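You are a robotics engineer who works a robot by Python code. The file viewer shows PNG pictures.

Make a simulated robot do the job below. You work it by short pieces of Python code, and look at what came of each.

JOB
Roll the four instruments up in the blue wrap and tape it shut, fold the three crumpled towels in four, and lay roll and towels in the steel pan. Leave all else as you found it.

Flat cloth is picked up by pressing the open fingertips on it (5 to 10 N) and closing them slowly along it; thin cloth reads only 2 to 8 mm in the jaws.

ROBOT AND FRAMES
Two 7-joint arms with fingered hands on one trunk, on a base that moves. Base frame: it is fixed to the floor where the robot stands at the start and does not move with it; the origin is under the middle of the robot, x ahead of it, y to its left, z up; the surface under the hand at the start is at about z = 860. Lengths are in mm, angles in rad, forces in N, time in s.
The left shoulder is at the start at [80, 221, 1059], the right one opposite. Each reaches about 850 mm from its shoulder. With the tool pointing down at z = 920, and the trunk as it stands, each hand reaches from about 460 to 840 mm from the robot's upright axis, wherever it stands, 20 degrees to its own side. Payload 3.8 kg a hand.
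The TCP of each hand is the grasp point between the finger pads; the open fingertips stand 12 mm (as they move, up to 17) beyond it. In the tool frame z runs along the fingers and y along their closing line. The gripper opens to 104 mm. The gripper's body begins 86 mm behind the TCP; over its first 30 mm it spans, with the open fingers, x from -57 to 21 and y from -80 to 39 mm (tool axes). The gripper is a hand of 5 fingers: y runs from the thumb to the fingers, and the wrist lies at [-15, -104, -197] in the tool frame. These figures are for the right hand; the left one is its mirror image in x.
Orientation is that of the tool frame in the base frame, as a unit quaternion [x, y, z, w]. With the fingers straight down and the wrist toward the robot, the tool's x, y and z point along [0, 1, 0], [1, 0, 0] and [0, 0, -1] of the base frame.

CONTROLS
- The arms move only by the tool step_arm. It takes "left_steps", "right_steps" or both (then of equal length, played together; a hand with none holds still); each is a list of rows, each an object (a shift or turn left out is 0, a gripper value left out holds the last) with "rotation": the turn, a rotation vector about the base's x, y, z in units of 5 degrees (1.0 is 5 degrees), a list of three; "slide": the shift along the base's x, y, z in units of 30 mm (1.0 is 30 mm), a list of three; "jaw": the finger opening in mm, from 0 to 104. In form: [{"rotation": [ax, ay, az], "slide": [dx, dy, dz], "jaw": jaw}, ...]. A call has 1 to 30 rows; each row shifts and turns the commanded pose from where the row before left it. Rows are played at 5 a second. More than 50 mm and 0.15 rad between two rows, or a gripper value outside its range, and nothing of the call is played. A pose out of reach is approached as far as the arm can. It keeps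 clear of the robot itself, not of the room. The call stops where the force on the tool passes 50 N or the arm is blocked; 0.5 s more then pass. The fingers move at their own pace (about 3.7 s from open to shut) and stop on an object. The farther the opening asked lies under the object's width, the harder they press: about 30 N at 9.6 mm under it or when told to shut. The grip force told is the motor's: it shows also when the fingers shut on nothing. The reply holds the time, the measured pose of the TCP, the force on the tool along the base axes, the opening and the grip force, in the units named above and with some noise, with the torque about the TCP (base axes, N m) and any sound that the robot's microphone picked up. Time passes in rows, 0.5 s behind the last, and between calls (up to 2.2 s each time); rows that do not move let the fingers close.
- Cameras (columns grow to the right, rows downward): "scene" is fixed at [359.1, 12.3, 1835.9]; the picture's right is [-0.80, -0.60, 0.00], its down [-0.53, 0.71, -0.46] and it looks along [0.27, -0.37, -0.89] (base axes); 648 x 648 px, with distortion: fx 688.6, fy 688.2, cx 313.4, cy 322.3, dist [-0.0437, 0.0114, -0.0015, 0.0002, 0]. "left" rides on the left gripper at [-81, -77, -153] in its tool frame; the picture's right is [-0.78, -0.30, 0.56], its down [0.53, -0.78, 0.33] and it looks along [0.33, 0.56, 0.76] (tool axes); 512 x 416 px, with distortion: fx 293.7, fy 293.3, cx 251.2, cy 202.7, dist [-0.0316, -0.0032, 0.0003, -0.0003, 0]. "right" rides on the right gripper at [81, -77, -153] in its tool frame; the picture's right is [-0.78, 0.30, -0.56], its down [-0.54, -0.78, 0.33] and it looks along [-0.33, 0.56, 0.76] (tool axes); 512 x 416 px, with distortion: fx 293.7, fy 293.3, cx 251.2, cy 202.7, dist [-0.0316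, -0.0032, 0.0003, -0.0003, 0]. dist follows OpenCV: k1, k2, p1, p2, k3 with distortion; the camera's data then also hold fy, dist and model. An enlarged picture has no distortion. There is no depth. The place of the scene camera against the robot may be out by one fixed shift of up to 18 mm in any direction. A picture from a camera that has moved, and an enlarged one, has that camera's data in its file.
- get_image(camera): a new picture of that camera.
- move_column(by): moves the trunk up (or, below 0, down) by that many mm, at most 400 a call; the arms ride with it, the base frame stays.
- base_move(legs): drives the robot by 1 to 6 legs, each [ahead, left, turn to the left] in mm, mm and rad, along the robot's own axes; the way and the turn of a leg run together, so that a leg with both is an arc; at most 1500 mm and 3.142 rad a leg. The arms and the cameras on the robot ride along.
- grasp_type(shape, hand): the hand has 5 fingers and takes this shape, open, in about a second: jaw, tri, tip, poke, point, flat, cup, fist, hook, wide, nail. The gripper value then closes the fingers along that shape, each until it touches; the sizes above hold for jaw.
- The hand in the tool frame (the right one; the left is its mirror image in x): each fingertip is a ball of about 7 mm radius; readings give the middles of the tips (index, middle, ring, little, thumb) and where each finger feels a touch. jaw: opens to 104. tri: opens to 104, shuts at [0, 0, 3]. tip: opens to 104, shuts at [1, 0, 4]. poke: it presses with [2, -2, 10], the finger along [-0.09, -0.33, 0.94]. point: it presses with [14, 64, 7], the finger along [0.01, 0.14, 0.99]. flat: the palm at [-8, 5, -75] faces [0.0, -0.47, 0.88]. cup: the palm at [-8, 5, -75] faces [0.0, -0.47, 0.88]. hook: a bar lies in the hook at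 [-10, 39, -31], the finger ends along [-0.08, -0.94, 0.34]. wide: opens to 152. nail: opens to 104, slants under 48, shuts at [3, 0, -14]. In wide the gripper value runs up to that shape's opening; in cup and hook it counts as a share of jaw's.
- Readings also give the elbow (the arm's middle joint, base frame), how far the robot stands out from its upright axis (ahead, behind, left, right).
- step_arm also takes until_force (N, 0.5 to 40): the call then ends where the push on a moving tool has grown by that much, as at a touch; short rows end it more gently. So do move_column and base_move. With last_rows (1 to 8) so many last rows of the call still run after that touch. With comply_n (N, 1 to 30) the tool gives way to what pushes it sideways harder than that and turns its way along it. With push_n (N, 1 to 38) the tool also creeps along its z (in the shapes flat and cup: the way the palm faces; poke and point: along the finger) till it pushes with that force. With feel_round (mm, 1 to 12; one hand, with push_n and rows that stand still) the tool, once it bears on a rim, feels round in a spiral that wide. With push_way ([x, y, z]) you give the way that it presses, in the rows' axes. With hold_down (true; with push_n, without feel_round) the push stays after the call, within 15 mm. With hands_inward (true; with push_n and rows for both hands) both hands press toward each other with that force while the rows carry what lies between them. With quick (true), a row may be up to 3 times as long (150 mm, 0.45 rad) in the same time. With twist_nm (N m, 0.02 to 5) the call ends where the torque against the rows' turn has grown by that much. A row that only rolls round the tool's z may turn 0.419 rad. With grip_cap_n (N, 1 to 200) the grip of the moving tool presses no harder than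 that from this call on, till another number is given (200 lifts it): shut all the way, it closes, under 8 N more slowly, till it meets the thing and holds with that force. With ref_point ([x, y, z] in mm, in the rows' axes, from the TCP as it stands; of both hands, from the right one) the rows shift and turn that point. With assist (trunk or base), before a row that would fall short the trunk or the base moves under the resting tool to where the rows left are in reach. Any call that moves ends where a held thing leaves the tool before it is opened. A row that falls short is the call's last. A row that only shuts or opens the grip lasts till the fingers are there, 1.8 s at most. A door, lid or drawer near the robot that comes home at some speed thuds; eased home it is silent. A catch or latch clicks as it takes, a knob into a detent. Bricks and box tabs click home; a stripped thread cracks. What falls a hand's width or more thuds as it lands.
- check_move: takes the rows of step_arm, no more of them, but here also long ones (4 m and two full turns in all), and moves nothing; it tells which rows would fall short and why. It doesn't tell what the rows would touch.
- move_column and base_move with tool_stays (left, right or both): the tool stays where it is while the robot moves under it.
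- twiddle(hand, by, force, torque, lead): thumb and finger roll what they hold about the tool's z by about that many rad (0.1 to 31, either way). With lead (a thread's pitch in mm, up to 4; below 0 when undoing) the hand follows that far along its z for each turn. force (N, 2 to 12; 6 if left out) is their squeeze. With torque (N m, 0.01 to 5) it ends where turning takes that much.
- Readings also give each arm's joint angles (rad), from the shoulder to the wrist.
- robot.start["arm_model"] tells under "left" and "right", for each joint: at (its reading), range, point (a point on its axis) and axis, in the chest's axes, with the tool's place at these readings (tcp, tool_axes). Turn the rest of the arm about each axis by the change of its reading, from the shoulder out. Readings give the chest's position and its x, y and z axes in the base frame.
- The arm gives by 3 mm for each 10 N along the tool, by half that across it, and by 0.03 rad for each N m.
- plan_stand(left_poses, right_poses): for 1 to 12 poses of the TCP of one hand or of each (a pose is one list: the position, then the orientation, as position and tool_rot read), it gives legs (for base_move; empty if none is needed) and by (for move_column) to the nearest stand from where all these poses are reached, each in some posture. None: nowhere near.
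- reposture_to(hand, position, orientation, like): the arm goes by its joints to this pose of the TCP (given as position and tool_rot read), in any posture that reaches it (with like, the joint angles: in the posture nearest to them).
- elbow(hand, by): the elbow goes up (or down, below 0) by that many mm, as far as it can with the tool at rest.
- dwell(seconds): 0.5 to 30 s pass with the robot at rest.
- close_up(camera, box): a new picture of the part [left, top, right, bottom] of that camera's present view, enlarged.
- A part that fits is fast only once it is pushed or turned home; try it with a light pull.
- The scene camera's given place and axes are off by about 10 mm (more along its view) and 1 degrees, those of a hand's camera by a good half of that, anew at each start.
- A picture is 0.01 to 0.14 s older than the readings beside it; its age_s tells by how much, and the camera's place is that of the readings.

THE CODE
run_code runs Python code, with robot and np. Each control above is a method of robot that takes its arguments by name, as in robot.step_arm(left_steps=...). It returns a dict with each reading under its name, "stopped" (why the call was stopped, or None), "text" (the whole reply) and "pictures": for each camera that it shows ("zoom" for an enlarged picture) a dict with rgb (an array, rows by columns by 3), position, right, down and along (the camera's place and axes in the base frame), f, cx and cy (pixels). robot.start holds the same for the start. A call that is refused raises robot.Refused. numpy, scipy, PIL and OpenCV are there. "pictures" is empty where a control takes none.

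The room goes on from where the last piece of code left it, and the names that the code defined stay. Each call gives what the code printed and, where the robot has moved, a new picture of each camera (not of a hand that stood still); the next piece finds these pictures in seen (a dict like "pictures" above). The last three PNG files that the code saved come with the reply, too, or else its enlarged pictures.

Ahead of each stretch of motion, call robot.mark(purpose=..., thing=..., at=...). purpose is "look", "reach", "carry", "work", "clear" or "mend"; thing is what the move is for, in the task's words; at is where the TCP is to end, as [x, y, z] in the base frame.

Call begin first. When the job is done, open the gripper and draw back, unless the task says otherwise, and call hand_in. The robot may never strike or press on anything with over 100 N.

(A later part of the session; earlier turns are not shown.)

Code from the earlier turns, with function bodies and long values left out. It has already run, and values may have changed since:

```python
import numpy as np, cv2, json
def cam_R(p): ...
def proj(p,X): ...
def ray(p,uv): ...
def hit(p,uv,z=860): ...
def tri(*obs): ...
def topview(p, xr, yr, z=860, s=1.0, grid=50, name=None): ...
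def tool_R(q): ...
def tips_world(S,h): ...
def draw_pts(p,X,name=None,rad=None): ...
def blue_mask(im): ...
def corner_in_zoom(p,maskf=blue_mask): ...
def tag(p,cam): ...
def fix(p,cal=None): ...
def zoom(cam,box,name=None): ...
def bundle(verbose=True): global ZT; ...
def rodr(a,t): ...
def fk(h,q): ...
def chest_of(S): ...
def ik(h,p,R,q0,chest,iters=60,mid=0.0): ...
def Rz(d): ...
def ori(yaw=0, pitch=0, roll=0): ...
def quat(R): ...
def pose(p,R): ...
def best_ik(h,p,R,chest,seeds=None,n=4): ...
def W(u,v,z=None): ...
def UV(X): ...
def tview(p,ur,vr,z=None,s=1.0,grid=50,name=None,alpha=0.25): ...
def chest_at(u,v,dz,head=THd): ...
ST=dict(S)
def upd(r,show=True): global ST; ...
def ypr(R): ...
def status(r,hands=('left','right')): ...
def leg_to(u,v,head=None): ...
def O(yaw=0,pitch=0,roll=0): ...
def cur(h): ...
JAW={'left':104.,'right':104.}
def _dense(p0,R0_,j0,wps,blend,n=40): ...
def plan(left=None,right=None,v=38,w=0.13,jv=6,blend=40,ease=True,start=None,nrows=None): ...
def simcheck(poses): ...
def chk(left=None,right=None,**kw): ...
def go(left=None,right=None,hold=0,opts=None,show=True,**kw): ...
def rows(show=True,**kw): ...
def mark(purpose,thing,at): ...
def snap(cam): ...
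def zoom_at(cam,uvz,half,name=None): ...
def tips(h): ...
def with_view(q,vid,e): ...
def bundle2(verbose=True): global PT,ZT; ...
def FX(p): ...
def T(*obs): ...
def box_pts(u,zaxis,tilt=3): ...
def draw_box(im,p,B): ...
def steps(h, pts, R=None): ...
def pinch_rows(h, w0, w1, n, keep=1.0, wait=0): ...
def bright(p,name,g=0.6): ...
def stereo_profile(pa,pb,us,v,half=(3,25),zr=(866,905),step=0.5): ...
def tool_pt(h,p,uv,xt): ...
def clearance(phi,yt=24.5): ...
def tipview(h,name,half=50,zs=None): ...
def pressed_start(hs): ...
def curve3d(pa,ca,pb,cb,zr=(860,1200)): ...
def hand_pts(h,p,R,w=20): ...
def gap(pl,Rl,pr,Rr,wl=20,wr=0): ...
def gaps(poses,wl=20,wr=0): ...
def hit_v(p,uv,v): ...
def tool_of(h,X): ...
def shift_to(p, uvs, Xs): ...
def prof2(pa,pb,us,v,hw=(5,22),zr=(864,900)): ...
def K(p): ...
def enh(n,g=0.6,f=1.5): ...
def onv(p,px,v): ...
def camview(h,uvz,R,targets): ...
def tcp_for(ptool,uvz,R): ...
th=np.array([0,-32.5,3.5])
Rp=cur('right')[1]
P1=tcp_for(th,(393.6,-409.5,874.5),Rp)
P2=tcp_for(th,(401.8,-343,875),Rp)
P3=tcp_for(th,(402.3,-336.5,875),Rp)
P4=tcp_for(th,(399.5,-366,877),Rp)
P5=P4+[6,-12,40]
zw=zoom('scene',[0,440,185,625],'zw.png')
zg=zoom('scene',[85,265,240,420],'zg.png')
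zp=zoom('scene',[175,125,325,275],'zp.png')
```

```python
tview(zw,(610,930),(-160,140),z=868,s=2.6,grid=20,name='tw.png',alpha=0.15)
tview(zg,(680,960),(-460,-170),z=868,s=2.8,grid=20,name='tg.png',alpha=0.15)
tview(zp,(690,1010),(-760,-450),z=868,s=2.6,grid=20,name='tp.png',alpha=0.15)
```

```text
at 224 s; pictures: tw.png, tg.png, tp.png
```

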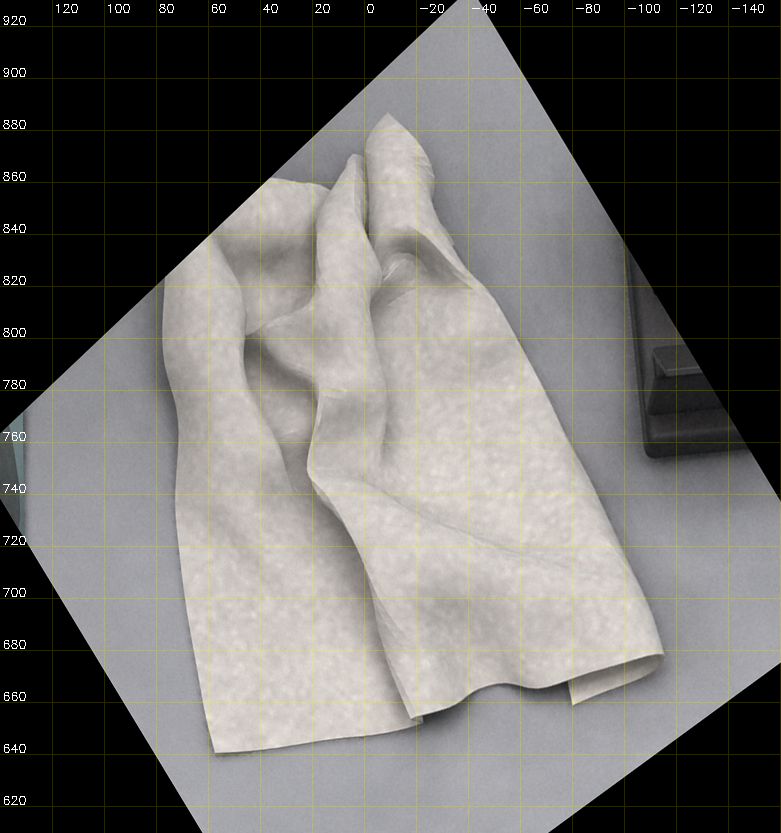

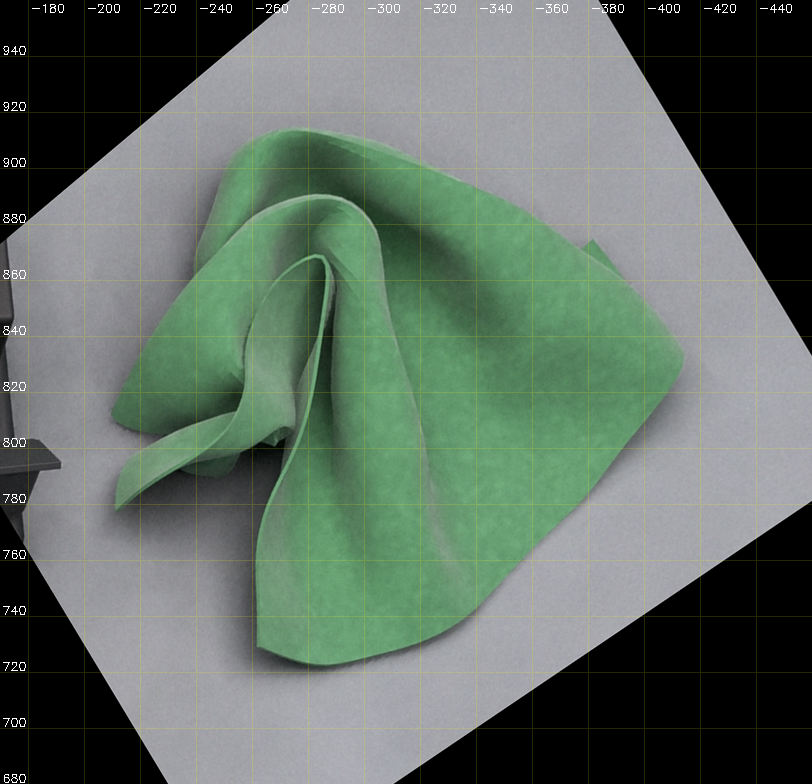

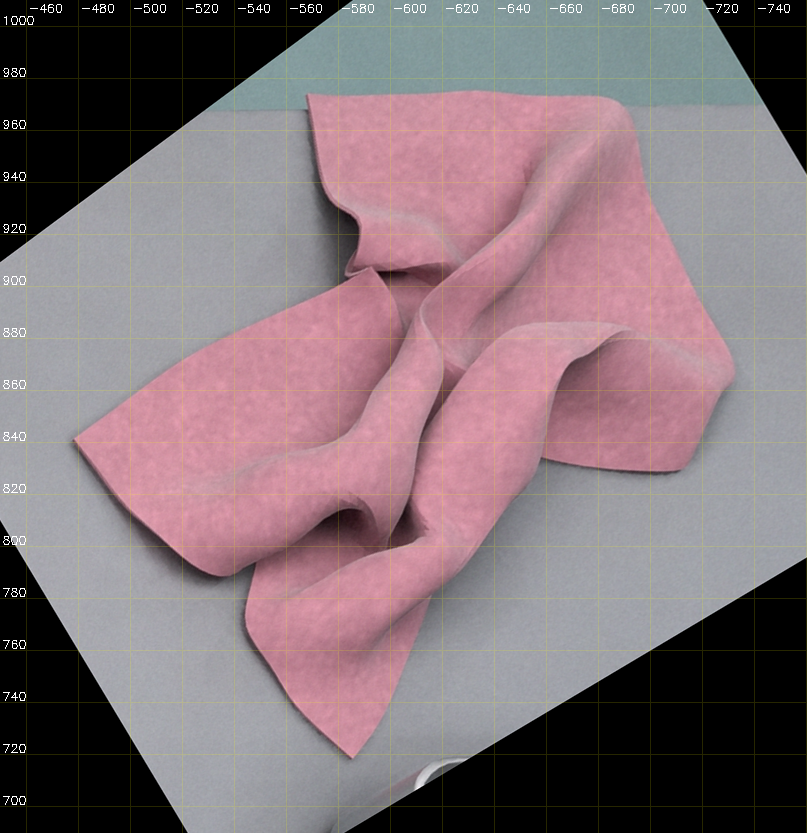

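```python
mark('clear','roll',(430,-195,935))
r=go(left=[((400,-236,905),O(-88,16,0)),((435,-190,940),O(-78,16,0))],v=[10,25],blend=10,start=pressed_start(['left']))
r=upd(robot.grasp_type(shape='jaw',hand='left')); JAW['left']=ST['left_grip_width']
def pinch_pose(corner,yaw,w=32,inside=5.5,z=881):
    d=np.array([np.cos(np.radians(yaw)),np.sin(np.radians(yaw))])
    c=np.array(corner[:2],float)+d*(inside+w/2+7)
    return (c[0],c[1],z)
Rw=O(-37,4.5,0); Pw=pinch_pose((640.5+4,57.5-3),-37,z=893); print(Pw)
wl=[((600,10,935),O(-45,8,0),45),(Pw,Rw,32)]
chk(left=wl,v=[35,15],w=0.12,jv=6,blend=30)
```

```text
t 226.0 stopped: None
  left uvz [ 433.2 -190.3  940.2] ypr [-77.8  16.2  -0.2] F [0.0, -0.2, -0.3] w 0.8 gf 0.0 q [ 1.48  0.88 -2.11  1.91 -0.82  0.21  1.96]
  extra {"left joints allow a turn about the tool's z of": [4.887, -3.142]}
t 226.9 stopped: None
  left uvz [ 433.3 -190.3  939.9] ypr [-77.9  16.1  -0.1] F [0.1, -0.4, -0.4] w 94.4 gf 0.0 q [ 1.48  0.88 -2.11  1.91 -0.82  0.21  1.96]
  right uvz [ 418.4 -354.4  935.2] ypr [54.8 24.   0. ] F [-0.3, -0.4, -0.5] w 50.3 gf 0.1 q [ 0.8   1.3  -1.54  2.11  0.85 -0.02  0.12]
(np.float64(667.2611120363479), np.float64(37.348271840166625), 893)
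 sim left err 0.0 margin 0.47 q [ 1.25  0.73 -1.78  0.97 -0.94  0.47  2.3 ] elbow [ 293.  166. 1235.]
 rows 15
every row is in reach
left fingertips at the last pose, as now bent (base frame): [[707.0, 60.0, 895.0], [713.0, 76.0, 893.0], [721.0, 91.0, 896.0], [729.0, 104.0, 914.0], [612.0, 126.0, 886.0]]
at 227 s; pictures: scene, left
```

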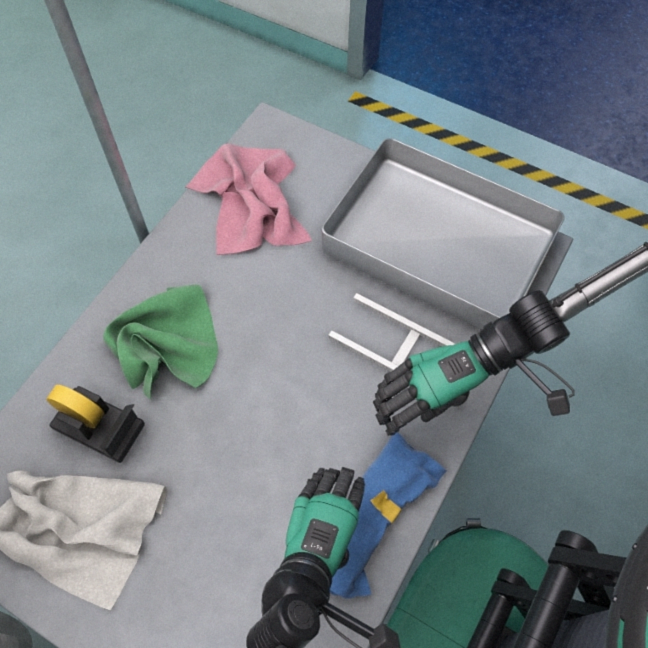

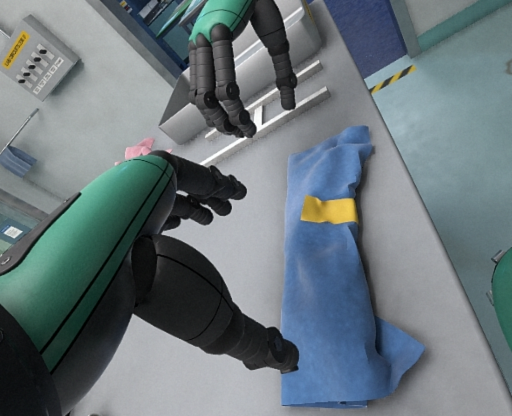

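```python
JAW['left']=100
mark('reach','white towel',Pw)
r=go(left=wl,v=[35,15],w=0.12,jv=6,blend=30,hold=1)
p=tipview('left','tv.png',half=60,zs=868)
print(tips('left'))
zw2=zoom_at('left',(670,-50,872),110,'zw2.png'); enh('zw2.png',1.0)
```

```text
t 230.7 stopped: None
  left uvz [667.4  37.1 892.3] ypr [-37.1   4.6  -0.3] F [0.2, -0.2, -0.1] w 33.1 gf 0.1 q [ 1.39  0.69 -2.05  0.96 -0.58  0.4   2.12]
  extra {"left joints allow a turn about the tool's z of": [0.349, -0.349]}
[[683.1  17.7 890.2]
 [692.4  31.6 889.8]
 [703.7  44.2 893.6]
 [712.1  56.7 906.8]
 [648.5  51.5 887.5]]
at 231 s; pictures: scene, left, tv.png, zw2.png
```

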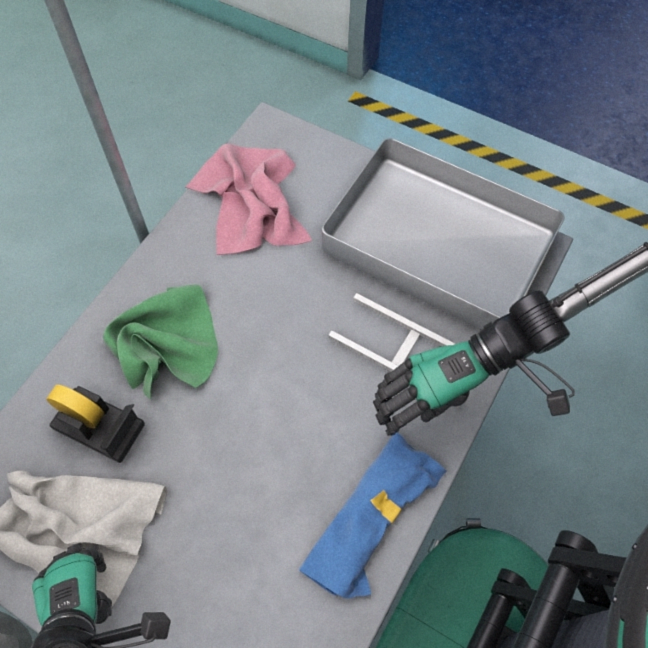

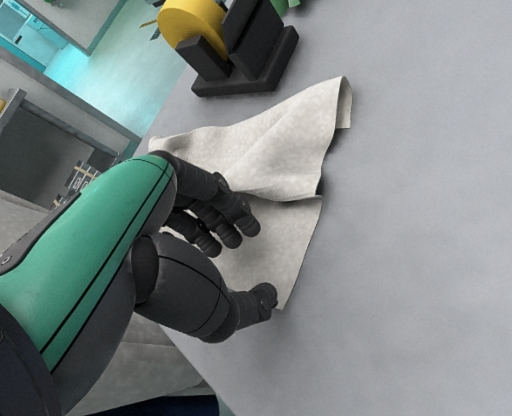

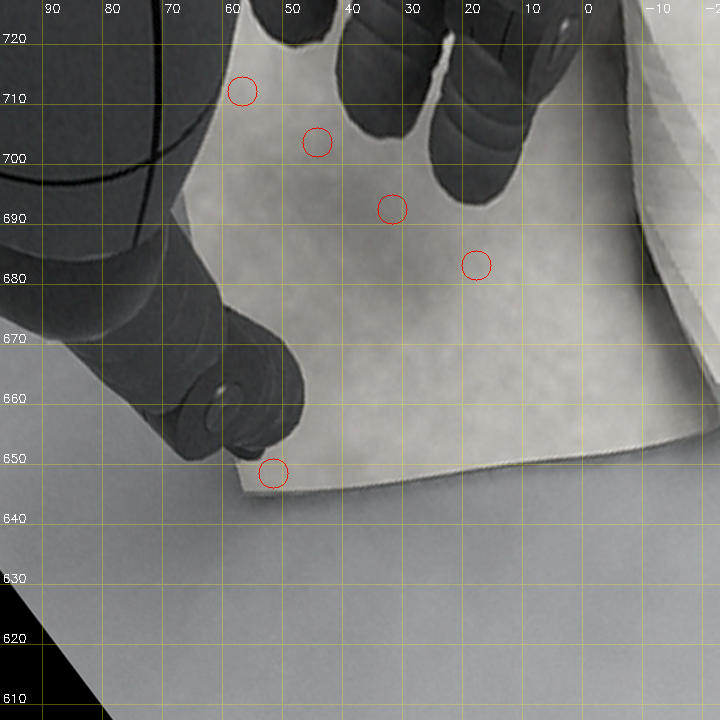

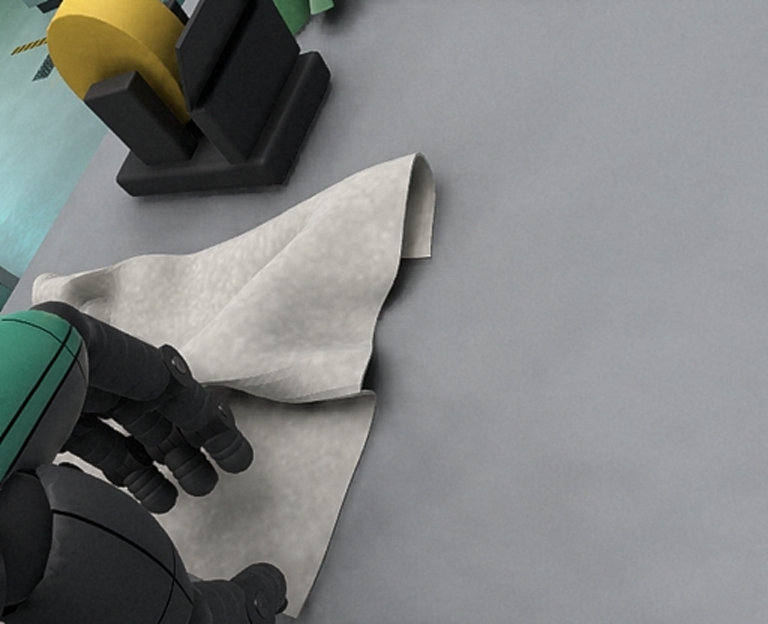

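```python
def flat_pinch(h,uv,R,w=32,z0=882,keep=0.85,n=10,cap=22,push=8,v=4):
    r=go(**{h:[((uv[0],uv[1],z0),R,w)]},v=v,show=False)
    r=rows(**{h+'_steps':pinch_rows(h,w,0,n,keep=keep,wait=3)+[{}]},push_n=push,grip_cap_n=cap)
    print(ST.get(h+'_touch'),np.array(ST[h+'_fingertips']).round(1).tolist())
    return r
mark('reach','white towel',(681,29,877))
r=flat_pinch('left',(669.4,38.1),Rw)
z=zoom_at('left',(678,30,875),50,'z.png'); enh('z.png',0.9)
```

```text
t 235.0 stopped: None
  left uvz [681.8  30.  875.7] ypr [-36.7   4.8   0.1] F [-1.5, 0.0, 8.2] w 9.4 gf 22.1 q [ 1.3   0.6  -1.99  0.8  -0.55  0.44  2.06]
  extra {"left joints allow a turn about the tool's z of": [0.175, -0.349]}
[None, None, None, None, [-1.1, -12.7, 12.5]] [[-5.5, 11.3, 3.3], [10.4, 11.4, 2.4], [26.6, 6.9, 0.8], [41.7, 8.1, -11.9], [-1.3, -2.5, -0.8]]
at 235 s; pictures: scene, left, z.png
```

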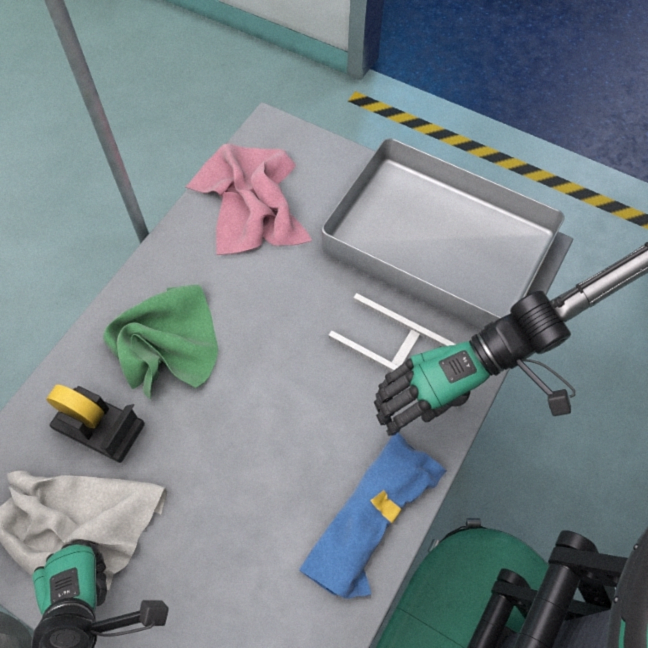

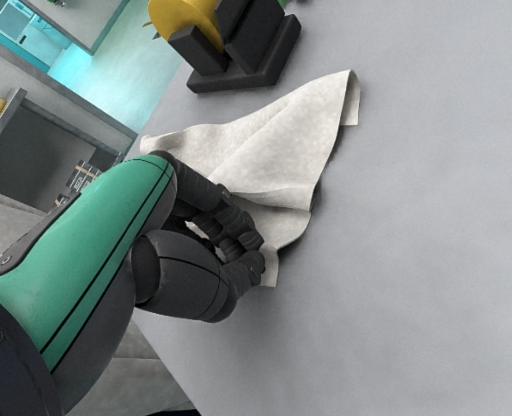

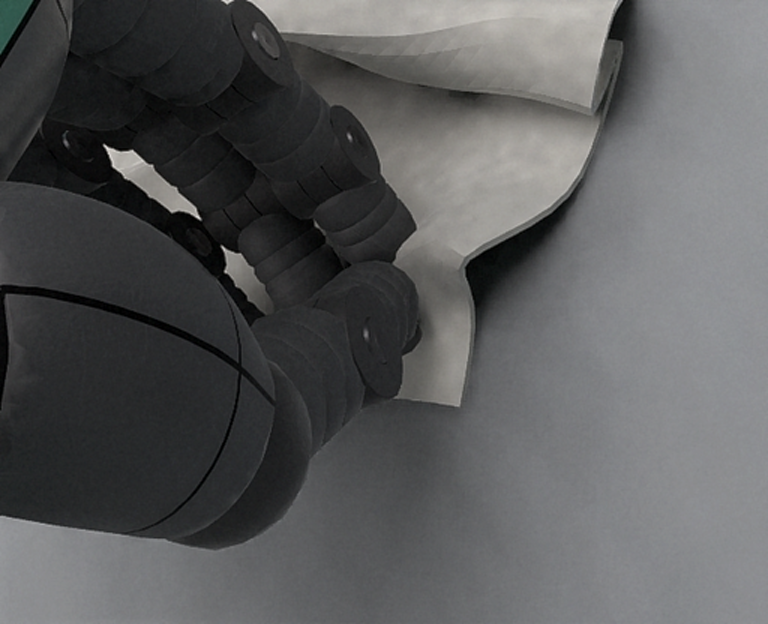

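```python
wl=[((679,28,905),O(-37,6,0)),((625,5,1120),O(-35,35,0))]
chk(left=wl,v=[7,25],start=pressed_start(['left']))
mark('work','white towel',(625,5,1120))
r=go(left=wl,v=[7,25],blend=15,start=pressed_start(['left']),hold=1)
zs=zoom('scene',[0,430,218,648],'zs.png')
bright(snap('right'),'r.png',0.9)
```

```text
sim left err 0.0 margin 0.62 q [ 1.55  1.28 -1.81  1.79 -0.67  0.1   2.15] elbow [ 182.  264. 1307.]
 rows 16
every row is in reach
left fingertips at the last pose, as now bent (base frame): [[629.0, 49.0, 1123.0], [636.0, 64.0, 1123.0], [640.0, 79.0, 1124.0], [643.0, 95.0, 1134.0], [619.0, 60.0, 1119.0]]
t 238.8 stopped: None
  left uvz [ 624.5    5.3 1119.4] ypr [-35.2  34.7   0.2] F [0.7, 0.0, -0.9] w 2.7 gf 22.0 q [ 1.62  1.28 -1.88  1.8  -0.57  0.1   2.06]
  extra {"left joints allow a turn about the tool's z of": [6.283, 0.0]}
at 239 s; pictures: scene, left, zs.png, r.png
```

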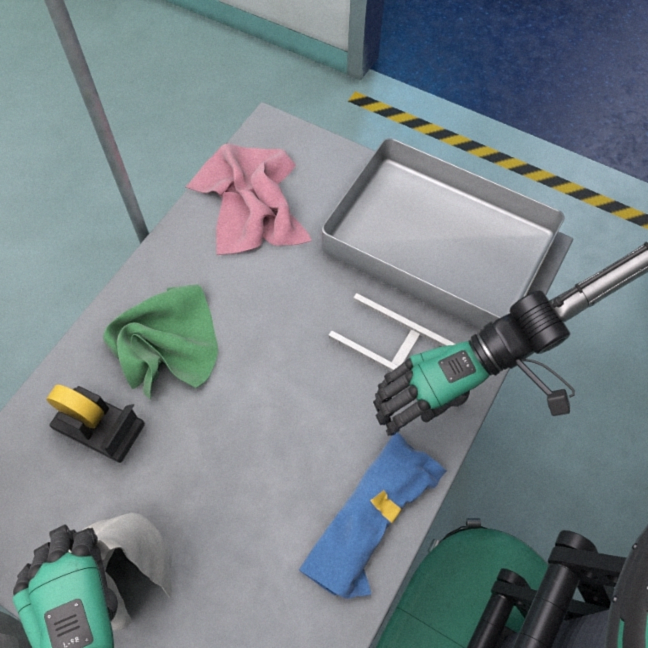

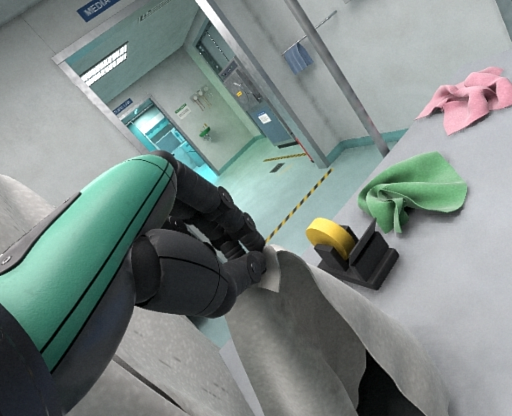

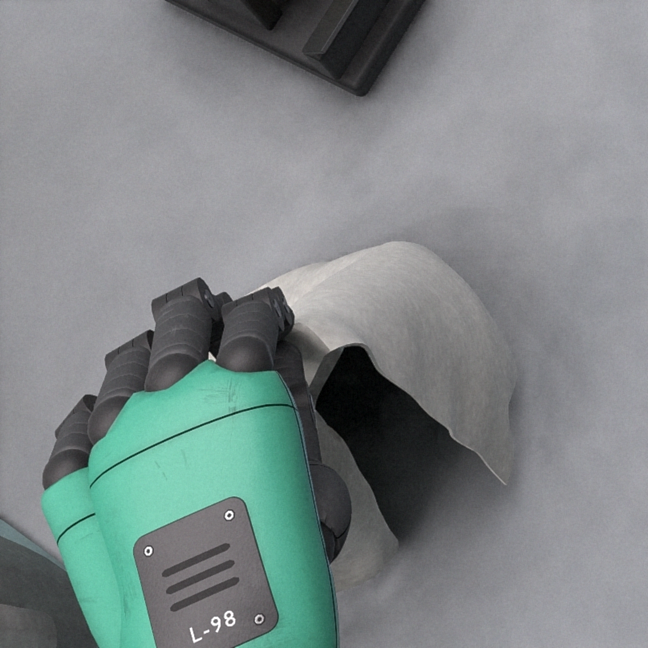

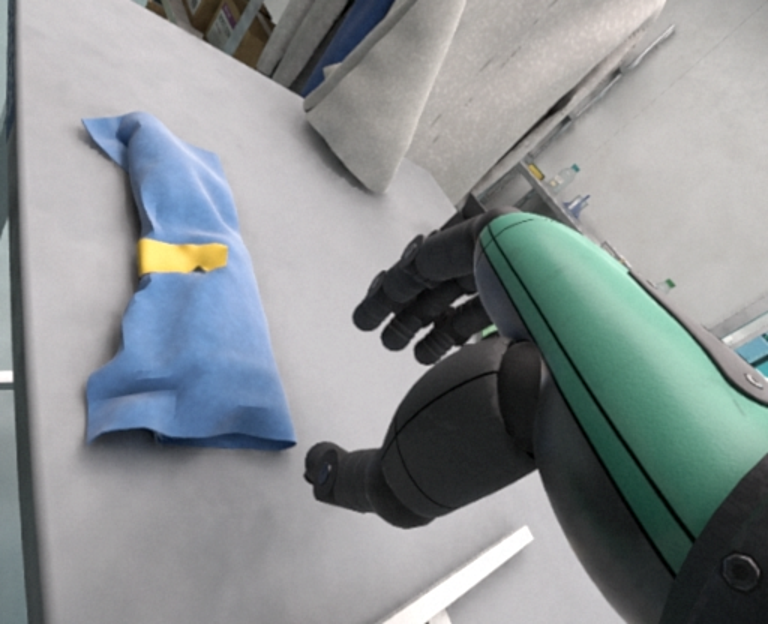

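```python
zr=zoom('right',[170,0,340,138],'zr.png'); enh('zr.png',0.9,1.8)
zl=zoom('left',[230,220,471,416],'zl.png'); enh('zl.png',0.7,1.5)
```

```text
at 242 s; pictures: zr.png, zl.png
```

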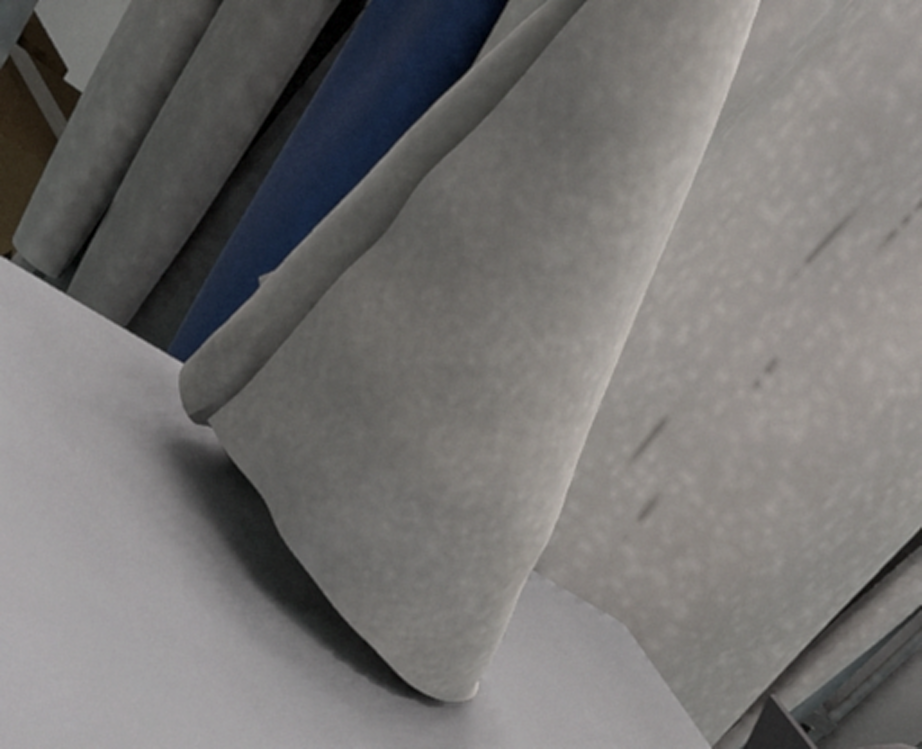

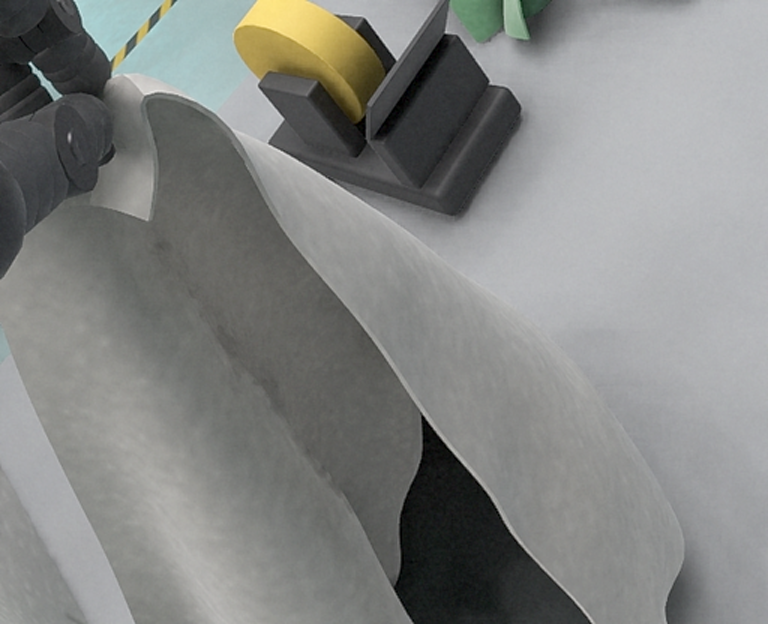

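```python
def KK(p,f): return (p[0]/f,p[1]/f)
print('corner',T((zs,(505,486)),(zr,KK((209,420),1.8))))
print('vertical edge',curve3d(zs,[(490,469),(470,450),(449,432),(420,406),(395,380),(372,355)],zr,[KK(p,1.8) for p in [(209,420),(260,365),(330,290),(385,228),(420,182),(480,120),(585,0)]],zr=(870,1130)))
print('bottom edge',curve3d(zs,[(509,450),(511,410),(516,380),(503,335),(475,290),(440,255),(405,241)],zr,[KK(p,1.8) for p in [(209,420),(235,465),(265,500),(285,545),(340,615),(400,678),(440,700),(475,692)]],zr=(860,960)))
```

```text
corner (array([574.1,   1.5, 900.8]), array([2.2, 2.2]))
vertical edge [[ 575.5   -2.5  945.     0.1]
 [ 578.6   -4.6  980.     0.1]
 [ 581.6   -6.  1012.5    0.2]
 [ 585.8   -8.2 1053.5    1.1]
 [ 598.6  -10.7 1057.5   26.9]
 [ 610.5  -13.4 1061.5   50.7]]
bottom edge [[584.8 -12.6 895.5   0.2]
 [595.5 -26.9 890.5   0.3]
 [601.9 -38.6 888.5   0.2]
 [620.4 -51.8 883.5   0.4]
 [645.4 -61.6 879.    0.3]
 [667.6 -65.7 885.5   0.1]
 [685.8 -62.2 886.   12.8]]
at 242 s; pictures: none, as the robot has not moved
```

```python
wl=[((605,-85,1122),O(3,35,0))]
wr=[((480,-275,965),O(45,20,0),32)]
chk(left=wl,right=wr,v=18,w=0.1)
mark('work','white towel',(605,-85,1122))
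r=go(left=wl,right=wr,v=18,w=0.1,hold=2)
zs=zoom_at('scene',(620,-90,900),130,'zs.png')
bright(snap('right'),'r.png',0.9)
```

```text
sim left err 0.0 margin 0.26 q [ 1.43  0.94 -1.7   2.12  0.06 -1.23  1.64] elbow [ 264.  211. 1283.]
 sim right err 0.0 margin 0.4 q [ 0.48  0.91 -1.    2.08  0.54 -0.57  0.39] elbow [ 176. -664. 1147.]
 rows 8
every row is in reach
left fingertips at the last pose, as now bent (base frame): [[622.0, -36.0, 1125.0], [618.0, -21.0, 1124.0], [608.0, -6.0, 1124.0], [601.0, 9.0, 1135.0], [608.0, -34.0, 1120.0]]
right fingertips at the last pose, as now bent (base frame): [[517.0, -205.0, 973.0], [530.0, -216.0, 973.0], [543.0, -227.0, 977.0], [552.0, -238.0, 989.0], [482.0, -256.0, 951.0]]
t 244.6 stopped: None
  left uvz [ 605.1  -85.3 1121.6] ypr [ 3.2 34.9 -0.1] F [0.5, 0.0, -0.6] w 2.7 gf 22.1 q [ 1.84  0.84 -2.15  2.12  0.14 -1.2   1.91]
  right uvz [ 480.  -275.2  965.4] ypr [45.1 20.   0.2] F [-0.3, -0.5, -0.4] w 33.1 gf 0.0 q [ 0.52  0.92 -1.05  2.07  0.53 -0.55  0.43]
  extra {'left_mean force': [0.54, 0.2, -0.54], 'right_mean force': [-0.13, -0.42, -0.47], "left joints allow a turn about the tool's z of": [1.047, -1.745], "right joints allow a turn about the tool's z of": [2.269, -0.349]}
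at 245 s; pictures: scene, right, left, zs.png, r.png
```

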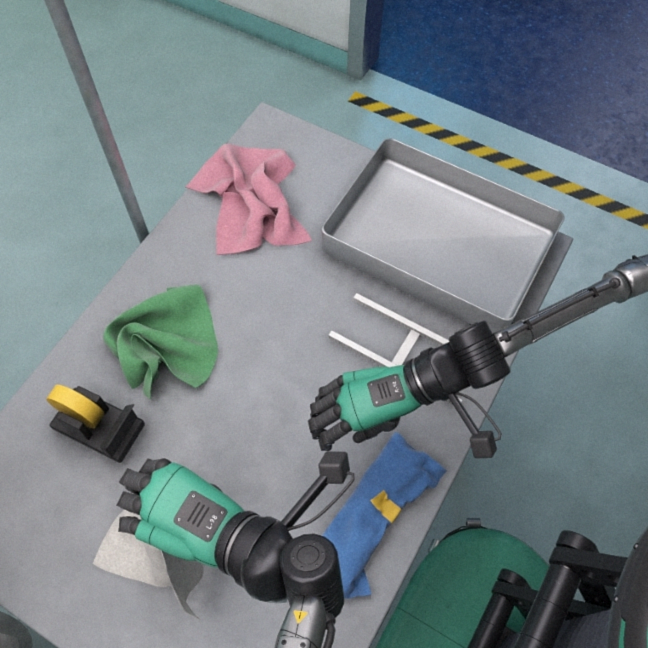

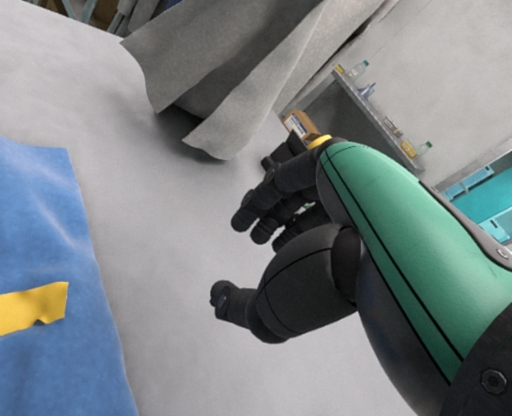

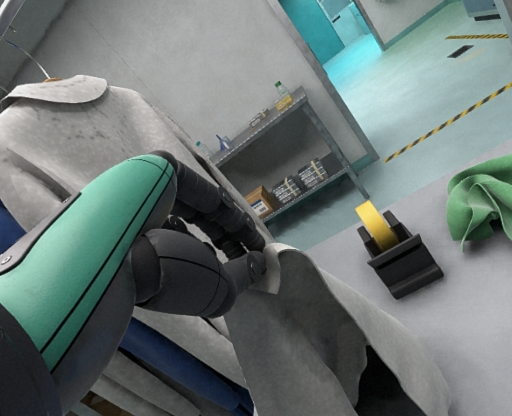

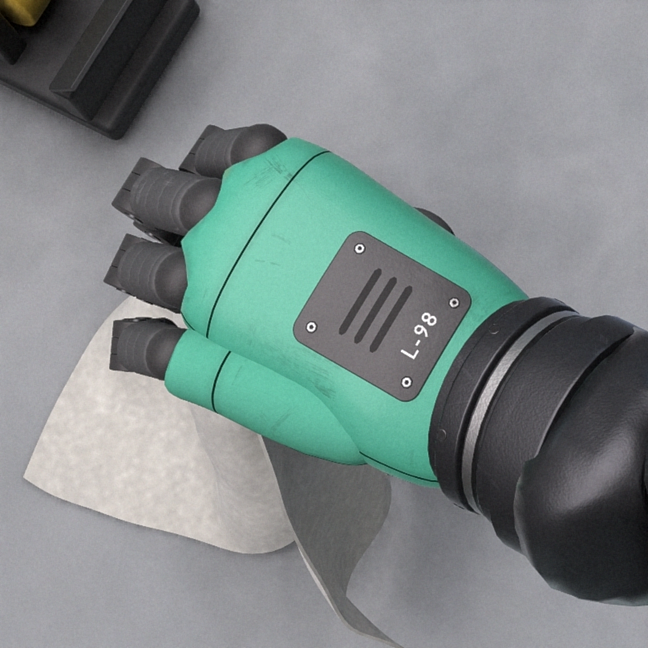

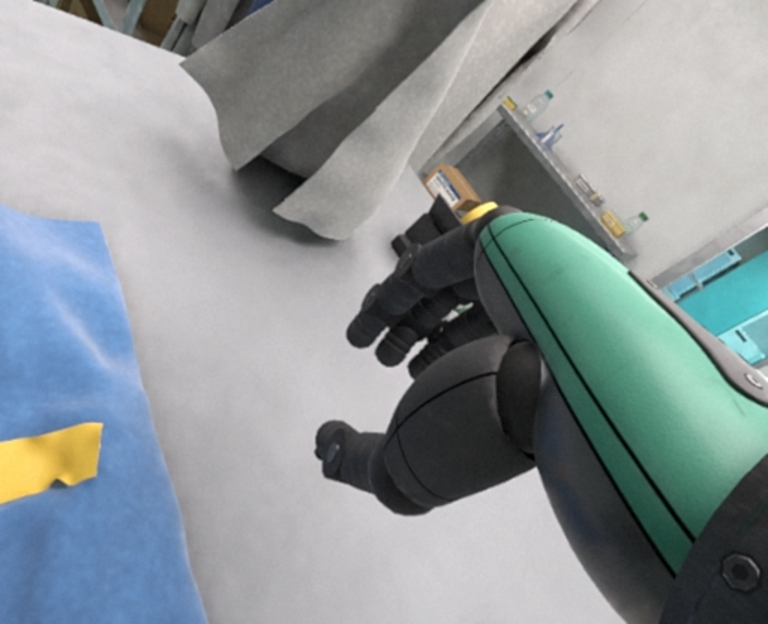

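```python
pr=fix(snap('right'))
for z in [885,895,905]: print(z,UV(hit(pr,K((272,211)),z)).round(), UV(hit(pr,K((340,240)),z-15)).round(), UV(hit(pr,K((236,170)),z-15)).round())
print('left corner',T((pr,K((180,64))),(seen['scene'],(197,617))))
print('diag corner',UV(hit(fix(zs),(23,477),868)))
zl=zoom('left',[230,220,471,416])
print('edge',curve3d(pr,[K(p) for p in [(305,182),(350,130),(395,85),(440,40)]],zl,[K(p) for p in [(160,90),(230,135),(290,235),(370,335),(425,415),(490,490),(520,545),(590,620)]],zr=(880,1120)))
```

```text
885 [578. -93. 885.] [ 665. -103.  870.] [578. -31. 870.]
895 [ 566. -104.  895.] [ 650. -113.  880.] [567. -44. 880.]
905 [ 554. -115.  905.] [ 635. -123.  890.] [556. -57. 890.]
Traceback (most recent call last):
  File "code131", line 3, in <module>
    print('left corner',T((pr,K((180,64))),(seen['scene'],(197,617))))
                        ~^^^^^^^^^^^^^^^^^^^^^^^^^^^^^^^^^^^^^^^^^^^^
  File "code18", line 5, in T
    X,res=tri(*[(FX(p),u) for p,u in obs]); return UV(X).round(1),res
                 ~~^^^
  File "code18", line 3, in FX
    q=fix(p); return with_view(q,p['view'],VERR[p['view']]) if 'view' in p else q
  File "code8", line 14, in fix
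    d=cal[p['cam']]; R=cam_R(p)   # offsets in camera axes
          ~^^^^^^^
KeyError: 'cam'
at 246 s; pictures: none, as the robot has not moved
```

```python
pr=snap('right'); ps=snap('scene')
print('left corner',T((pr,K((180,64))),(ps,(197,617))))
print('diag corner',UV(hit(fix(zs),(23,477),868)))
zl=zoom('left',[230,220,471,416],'zl.png'); enh('zl.png',0.7,1.5)
print('edge',curve3d(pr,[K(p) for p in [(305,182),(350,130),(395,85),(440,40)]],zl,[K(p) for p in [(160,90),(230,135),(290,235),(370,335),(425,415),(490,490),(520,545),(590,620)]],zr=(880,1120)))
```

```text
left corner (array([521.5,   5. , 925.6]), array([5.9, 5.9]))
diag corner [698.85301398  22.92021883 868.        ]
edge [[ 589.1  -91.5  919.5   29.4]
 [ 562.4 -118.6  988.     1.9]
 [ 569.  -118.9 1026.5    0.3]
 [ 574.6 -119.3 1061.5    3.4]]
at 246 s; pictures: zl.png
```

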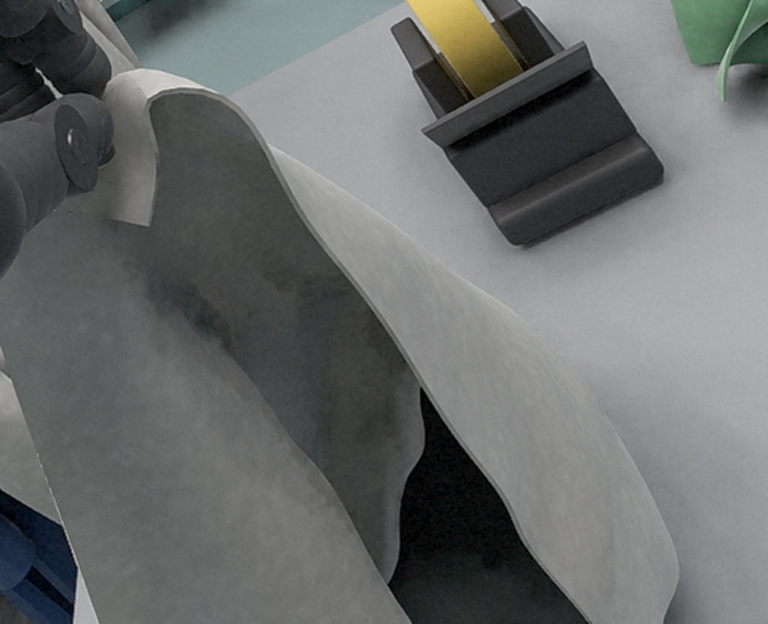

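```python
wl=[((603,-55,1098),O(0,33,0)),((596,5,1035),O(-12,26,0)),((582,100,945),O(-35,14,0))]
chk(left=wl,v=18,w=0.1)
mark('work','white towel',(582,100,945))
r=go(left=wl,v=18,w=0.1,hold=1,blend=20)
zs=zoom_at('scene',(610,-20,880),170,'zs.png')
pr=zoom_at('right',(590,-60,875),110,'zr.png'); enh('zr.png',0.9)
```

```text
sim left err 0.0 margin 0.03 q [ 1.77  1.1  -2.47  1.51  0.25  0.24  1.29] elbow [ 222.  244. 1324.]
 rows 16
every row is in reach
left fingertips at the last pose, as now bent (base frame): [[579.0, 140.0, 944.0], [585.0, 154.0, 944.0], [587.0, 172.0, 947.0], [594.0, 186.0, 959.0], [568.0, 150.0, 944.0]]
t 250.1 stopped: None
  left uvz [581.  100.2 945.7] ypr [-35.1  14.2   0. ] F [0.6, 0.0, -0.4] w 2.7 gf 22.3 q [ 1.66  1.16 -2.3   1.52 -0.11  0.24  1.58]
  extra {"left joints allow a turn about the tool's z of": [6.283, -3.665]}
at 250 s; pictures: scene, left, zs.png, zr.png
```

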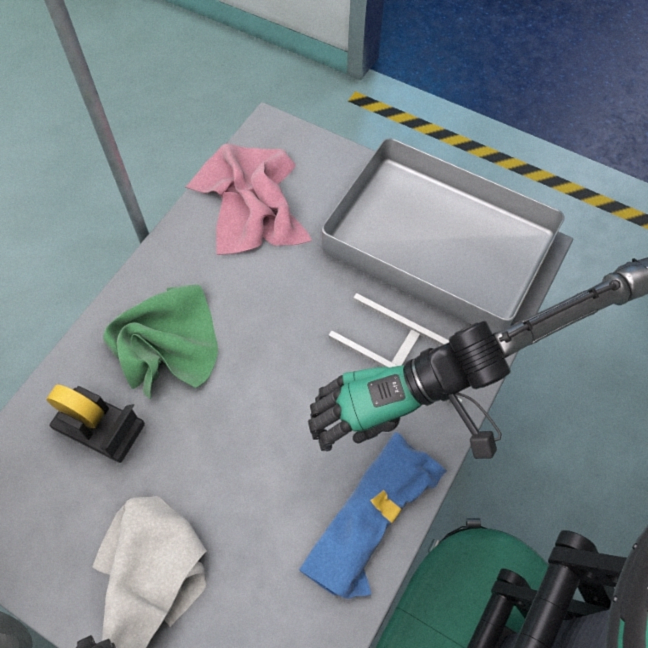

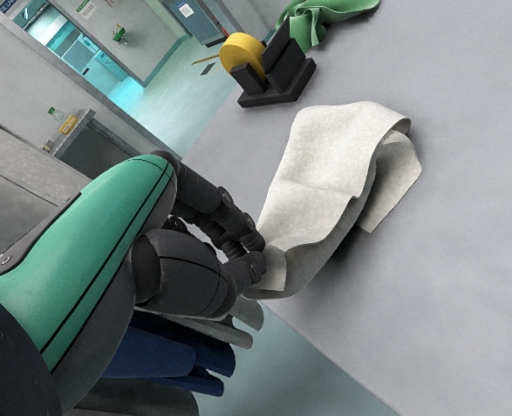

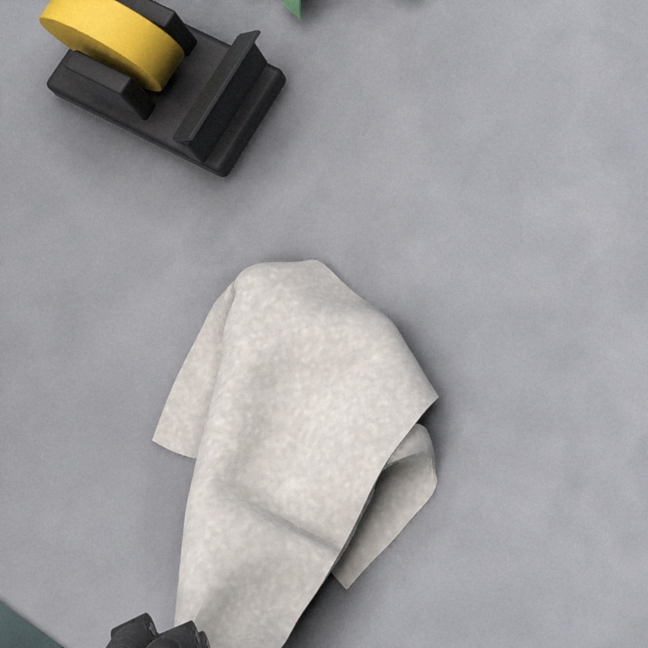

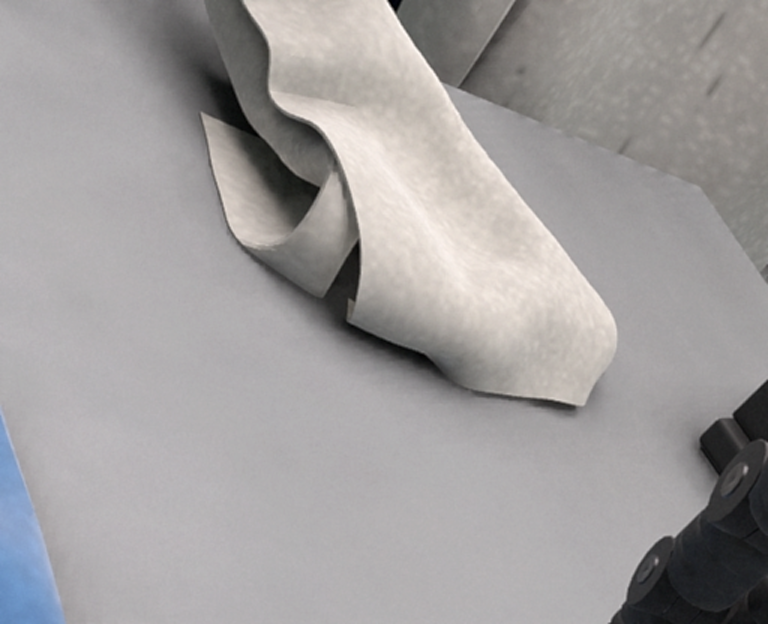

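```python
zr=zoom_at('right',(565,-55,880),45,'zr.png'); enh('zr.png',0.8)
zl=zoom_at('left',(575,-45,885),60,'zl.png'); enh('zl.png',0.9)
tview(zs,(480,740),(-150,130),z=880,s=2.8,grid=20,name='tw.png',alpha=0.15)
```

```text
at 250 s; pictures: zr.png, zl.png, tw.png
```

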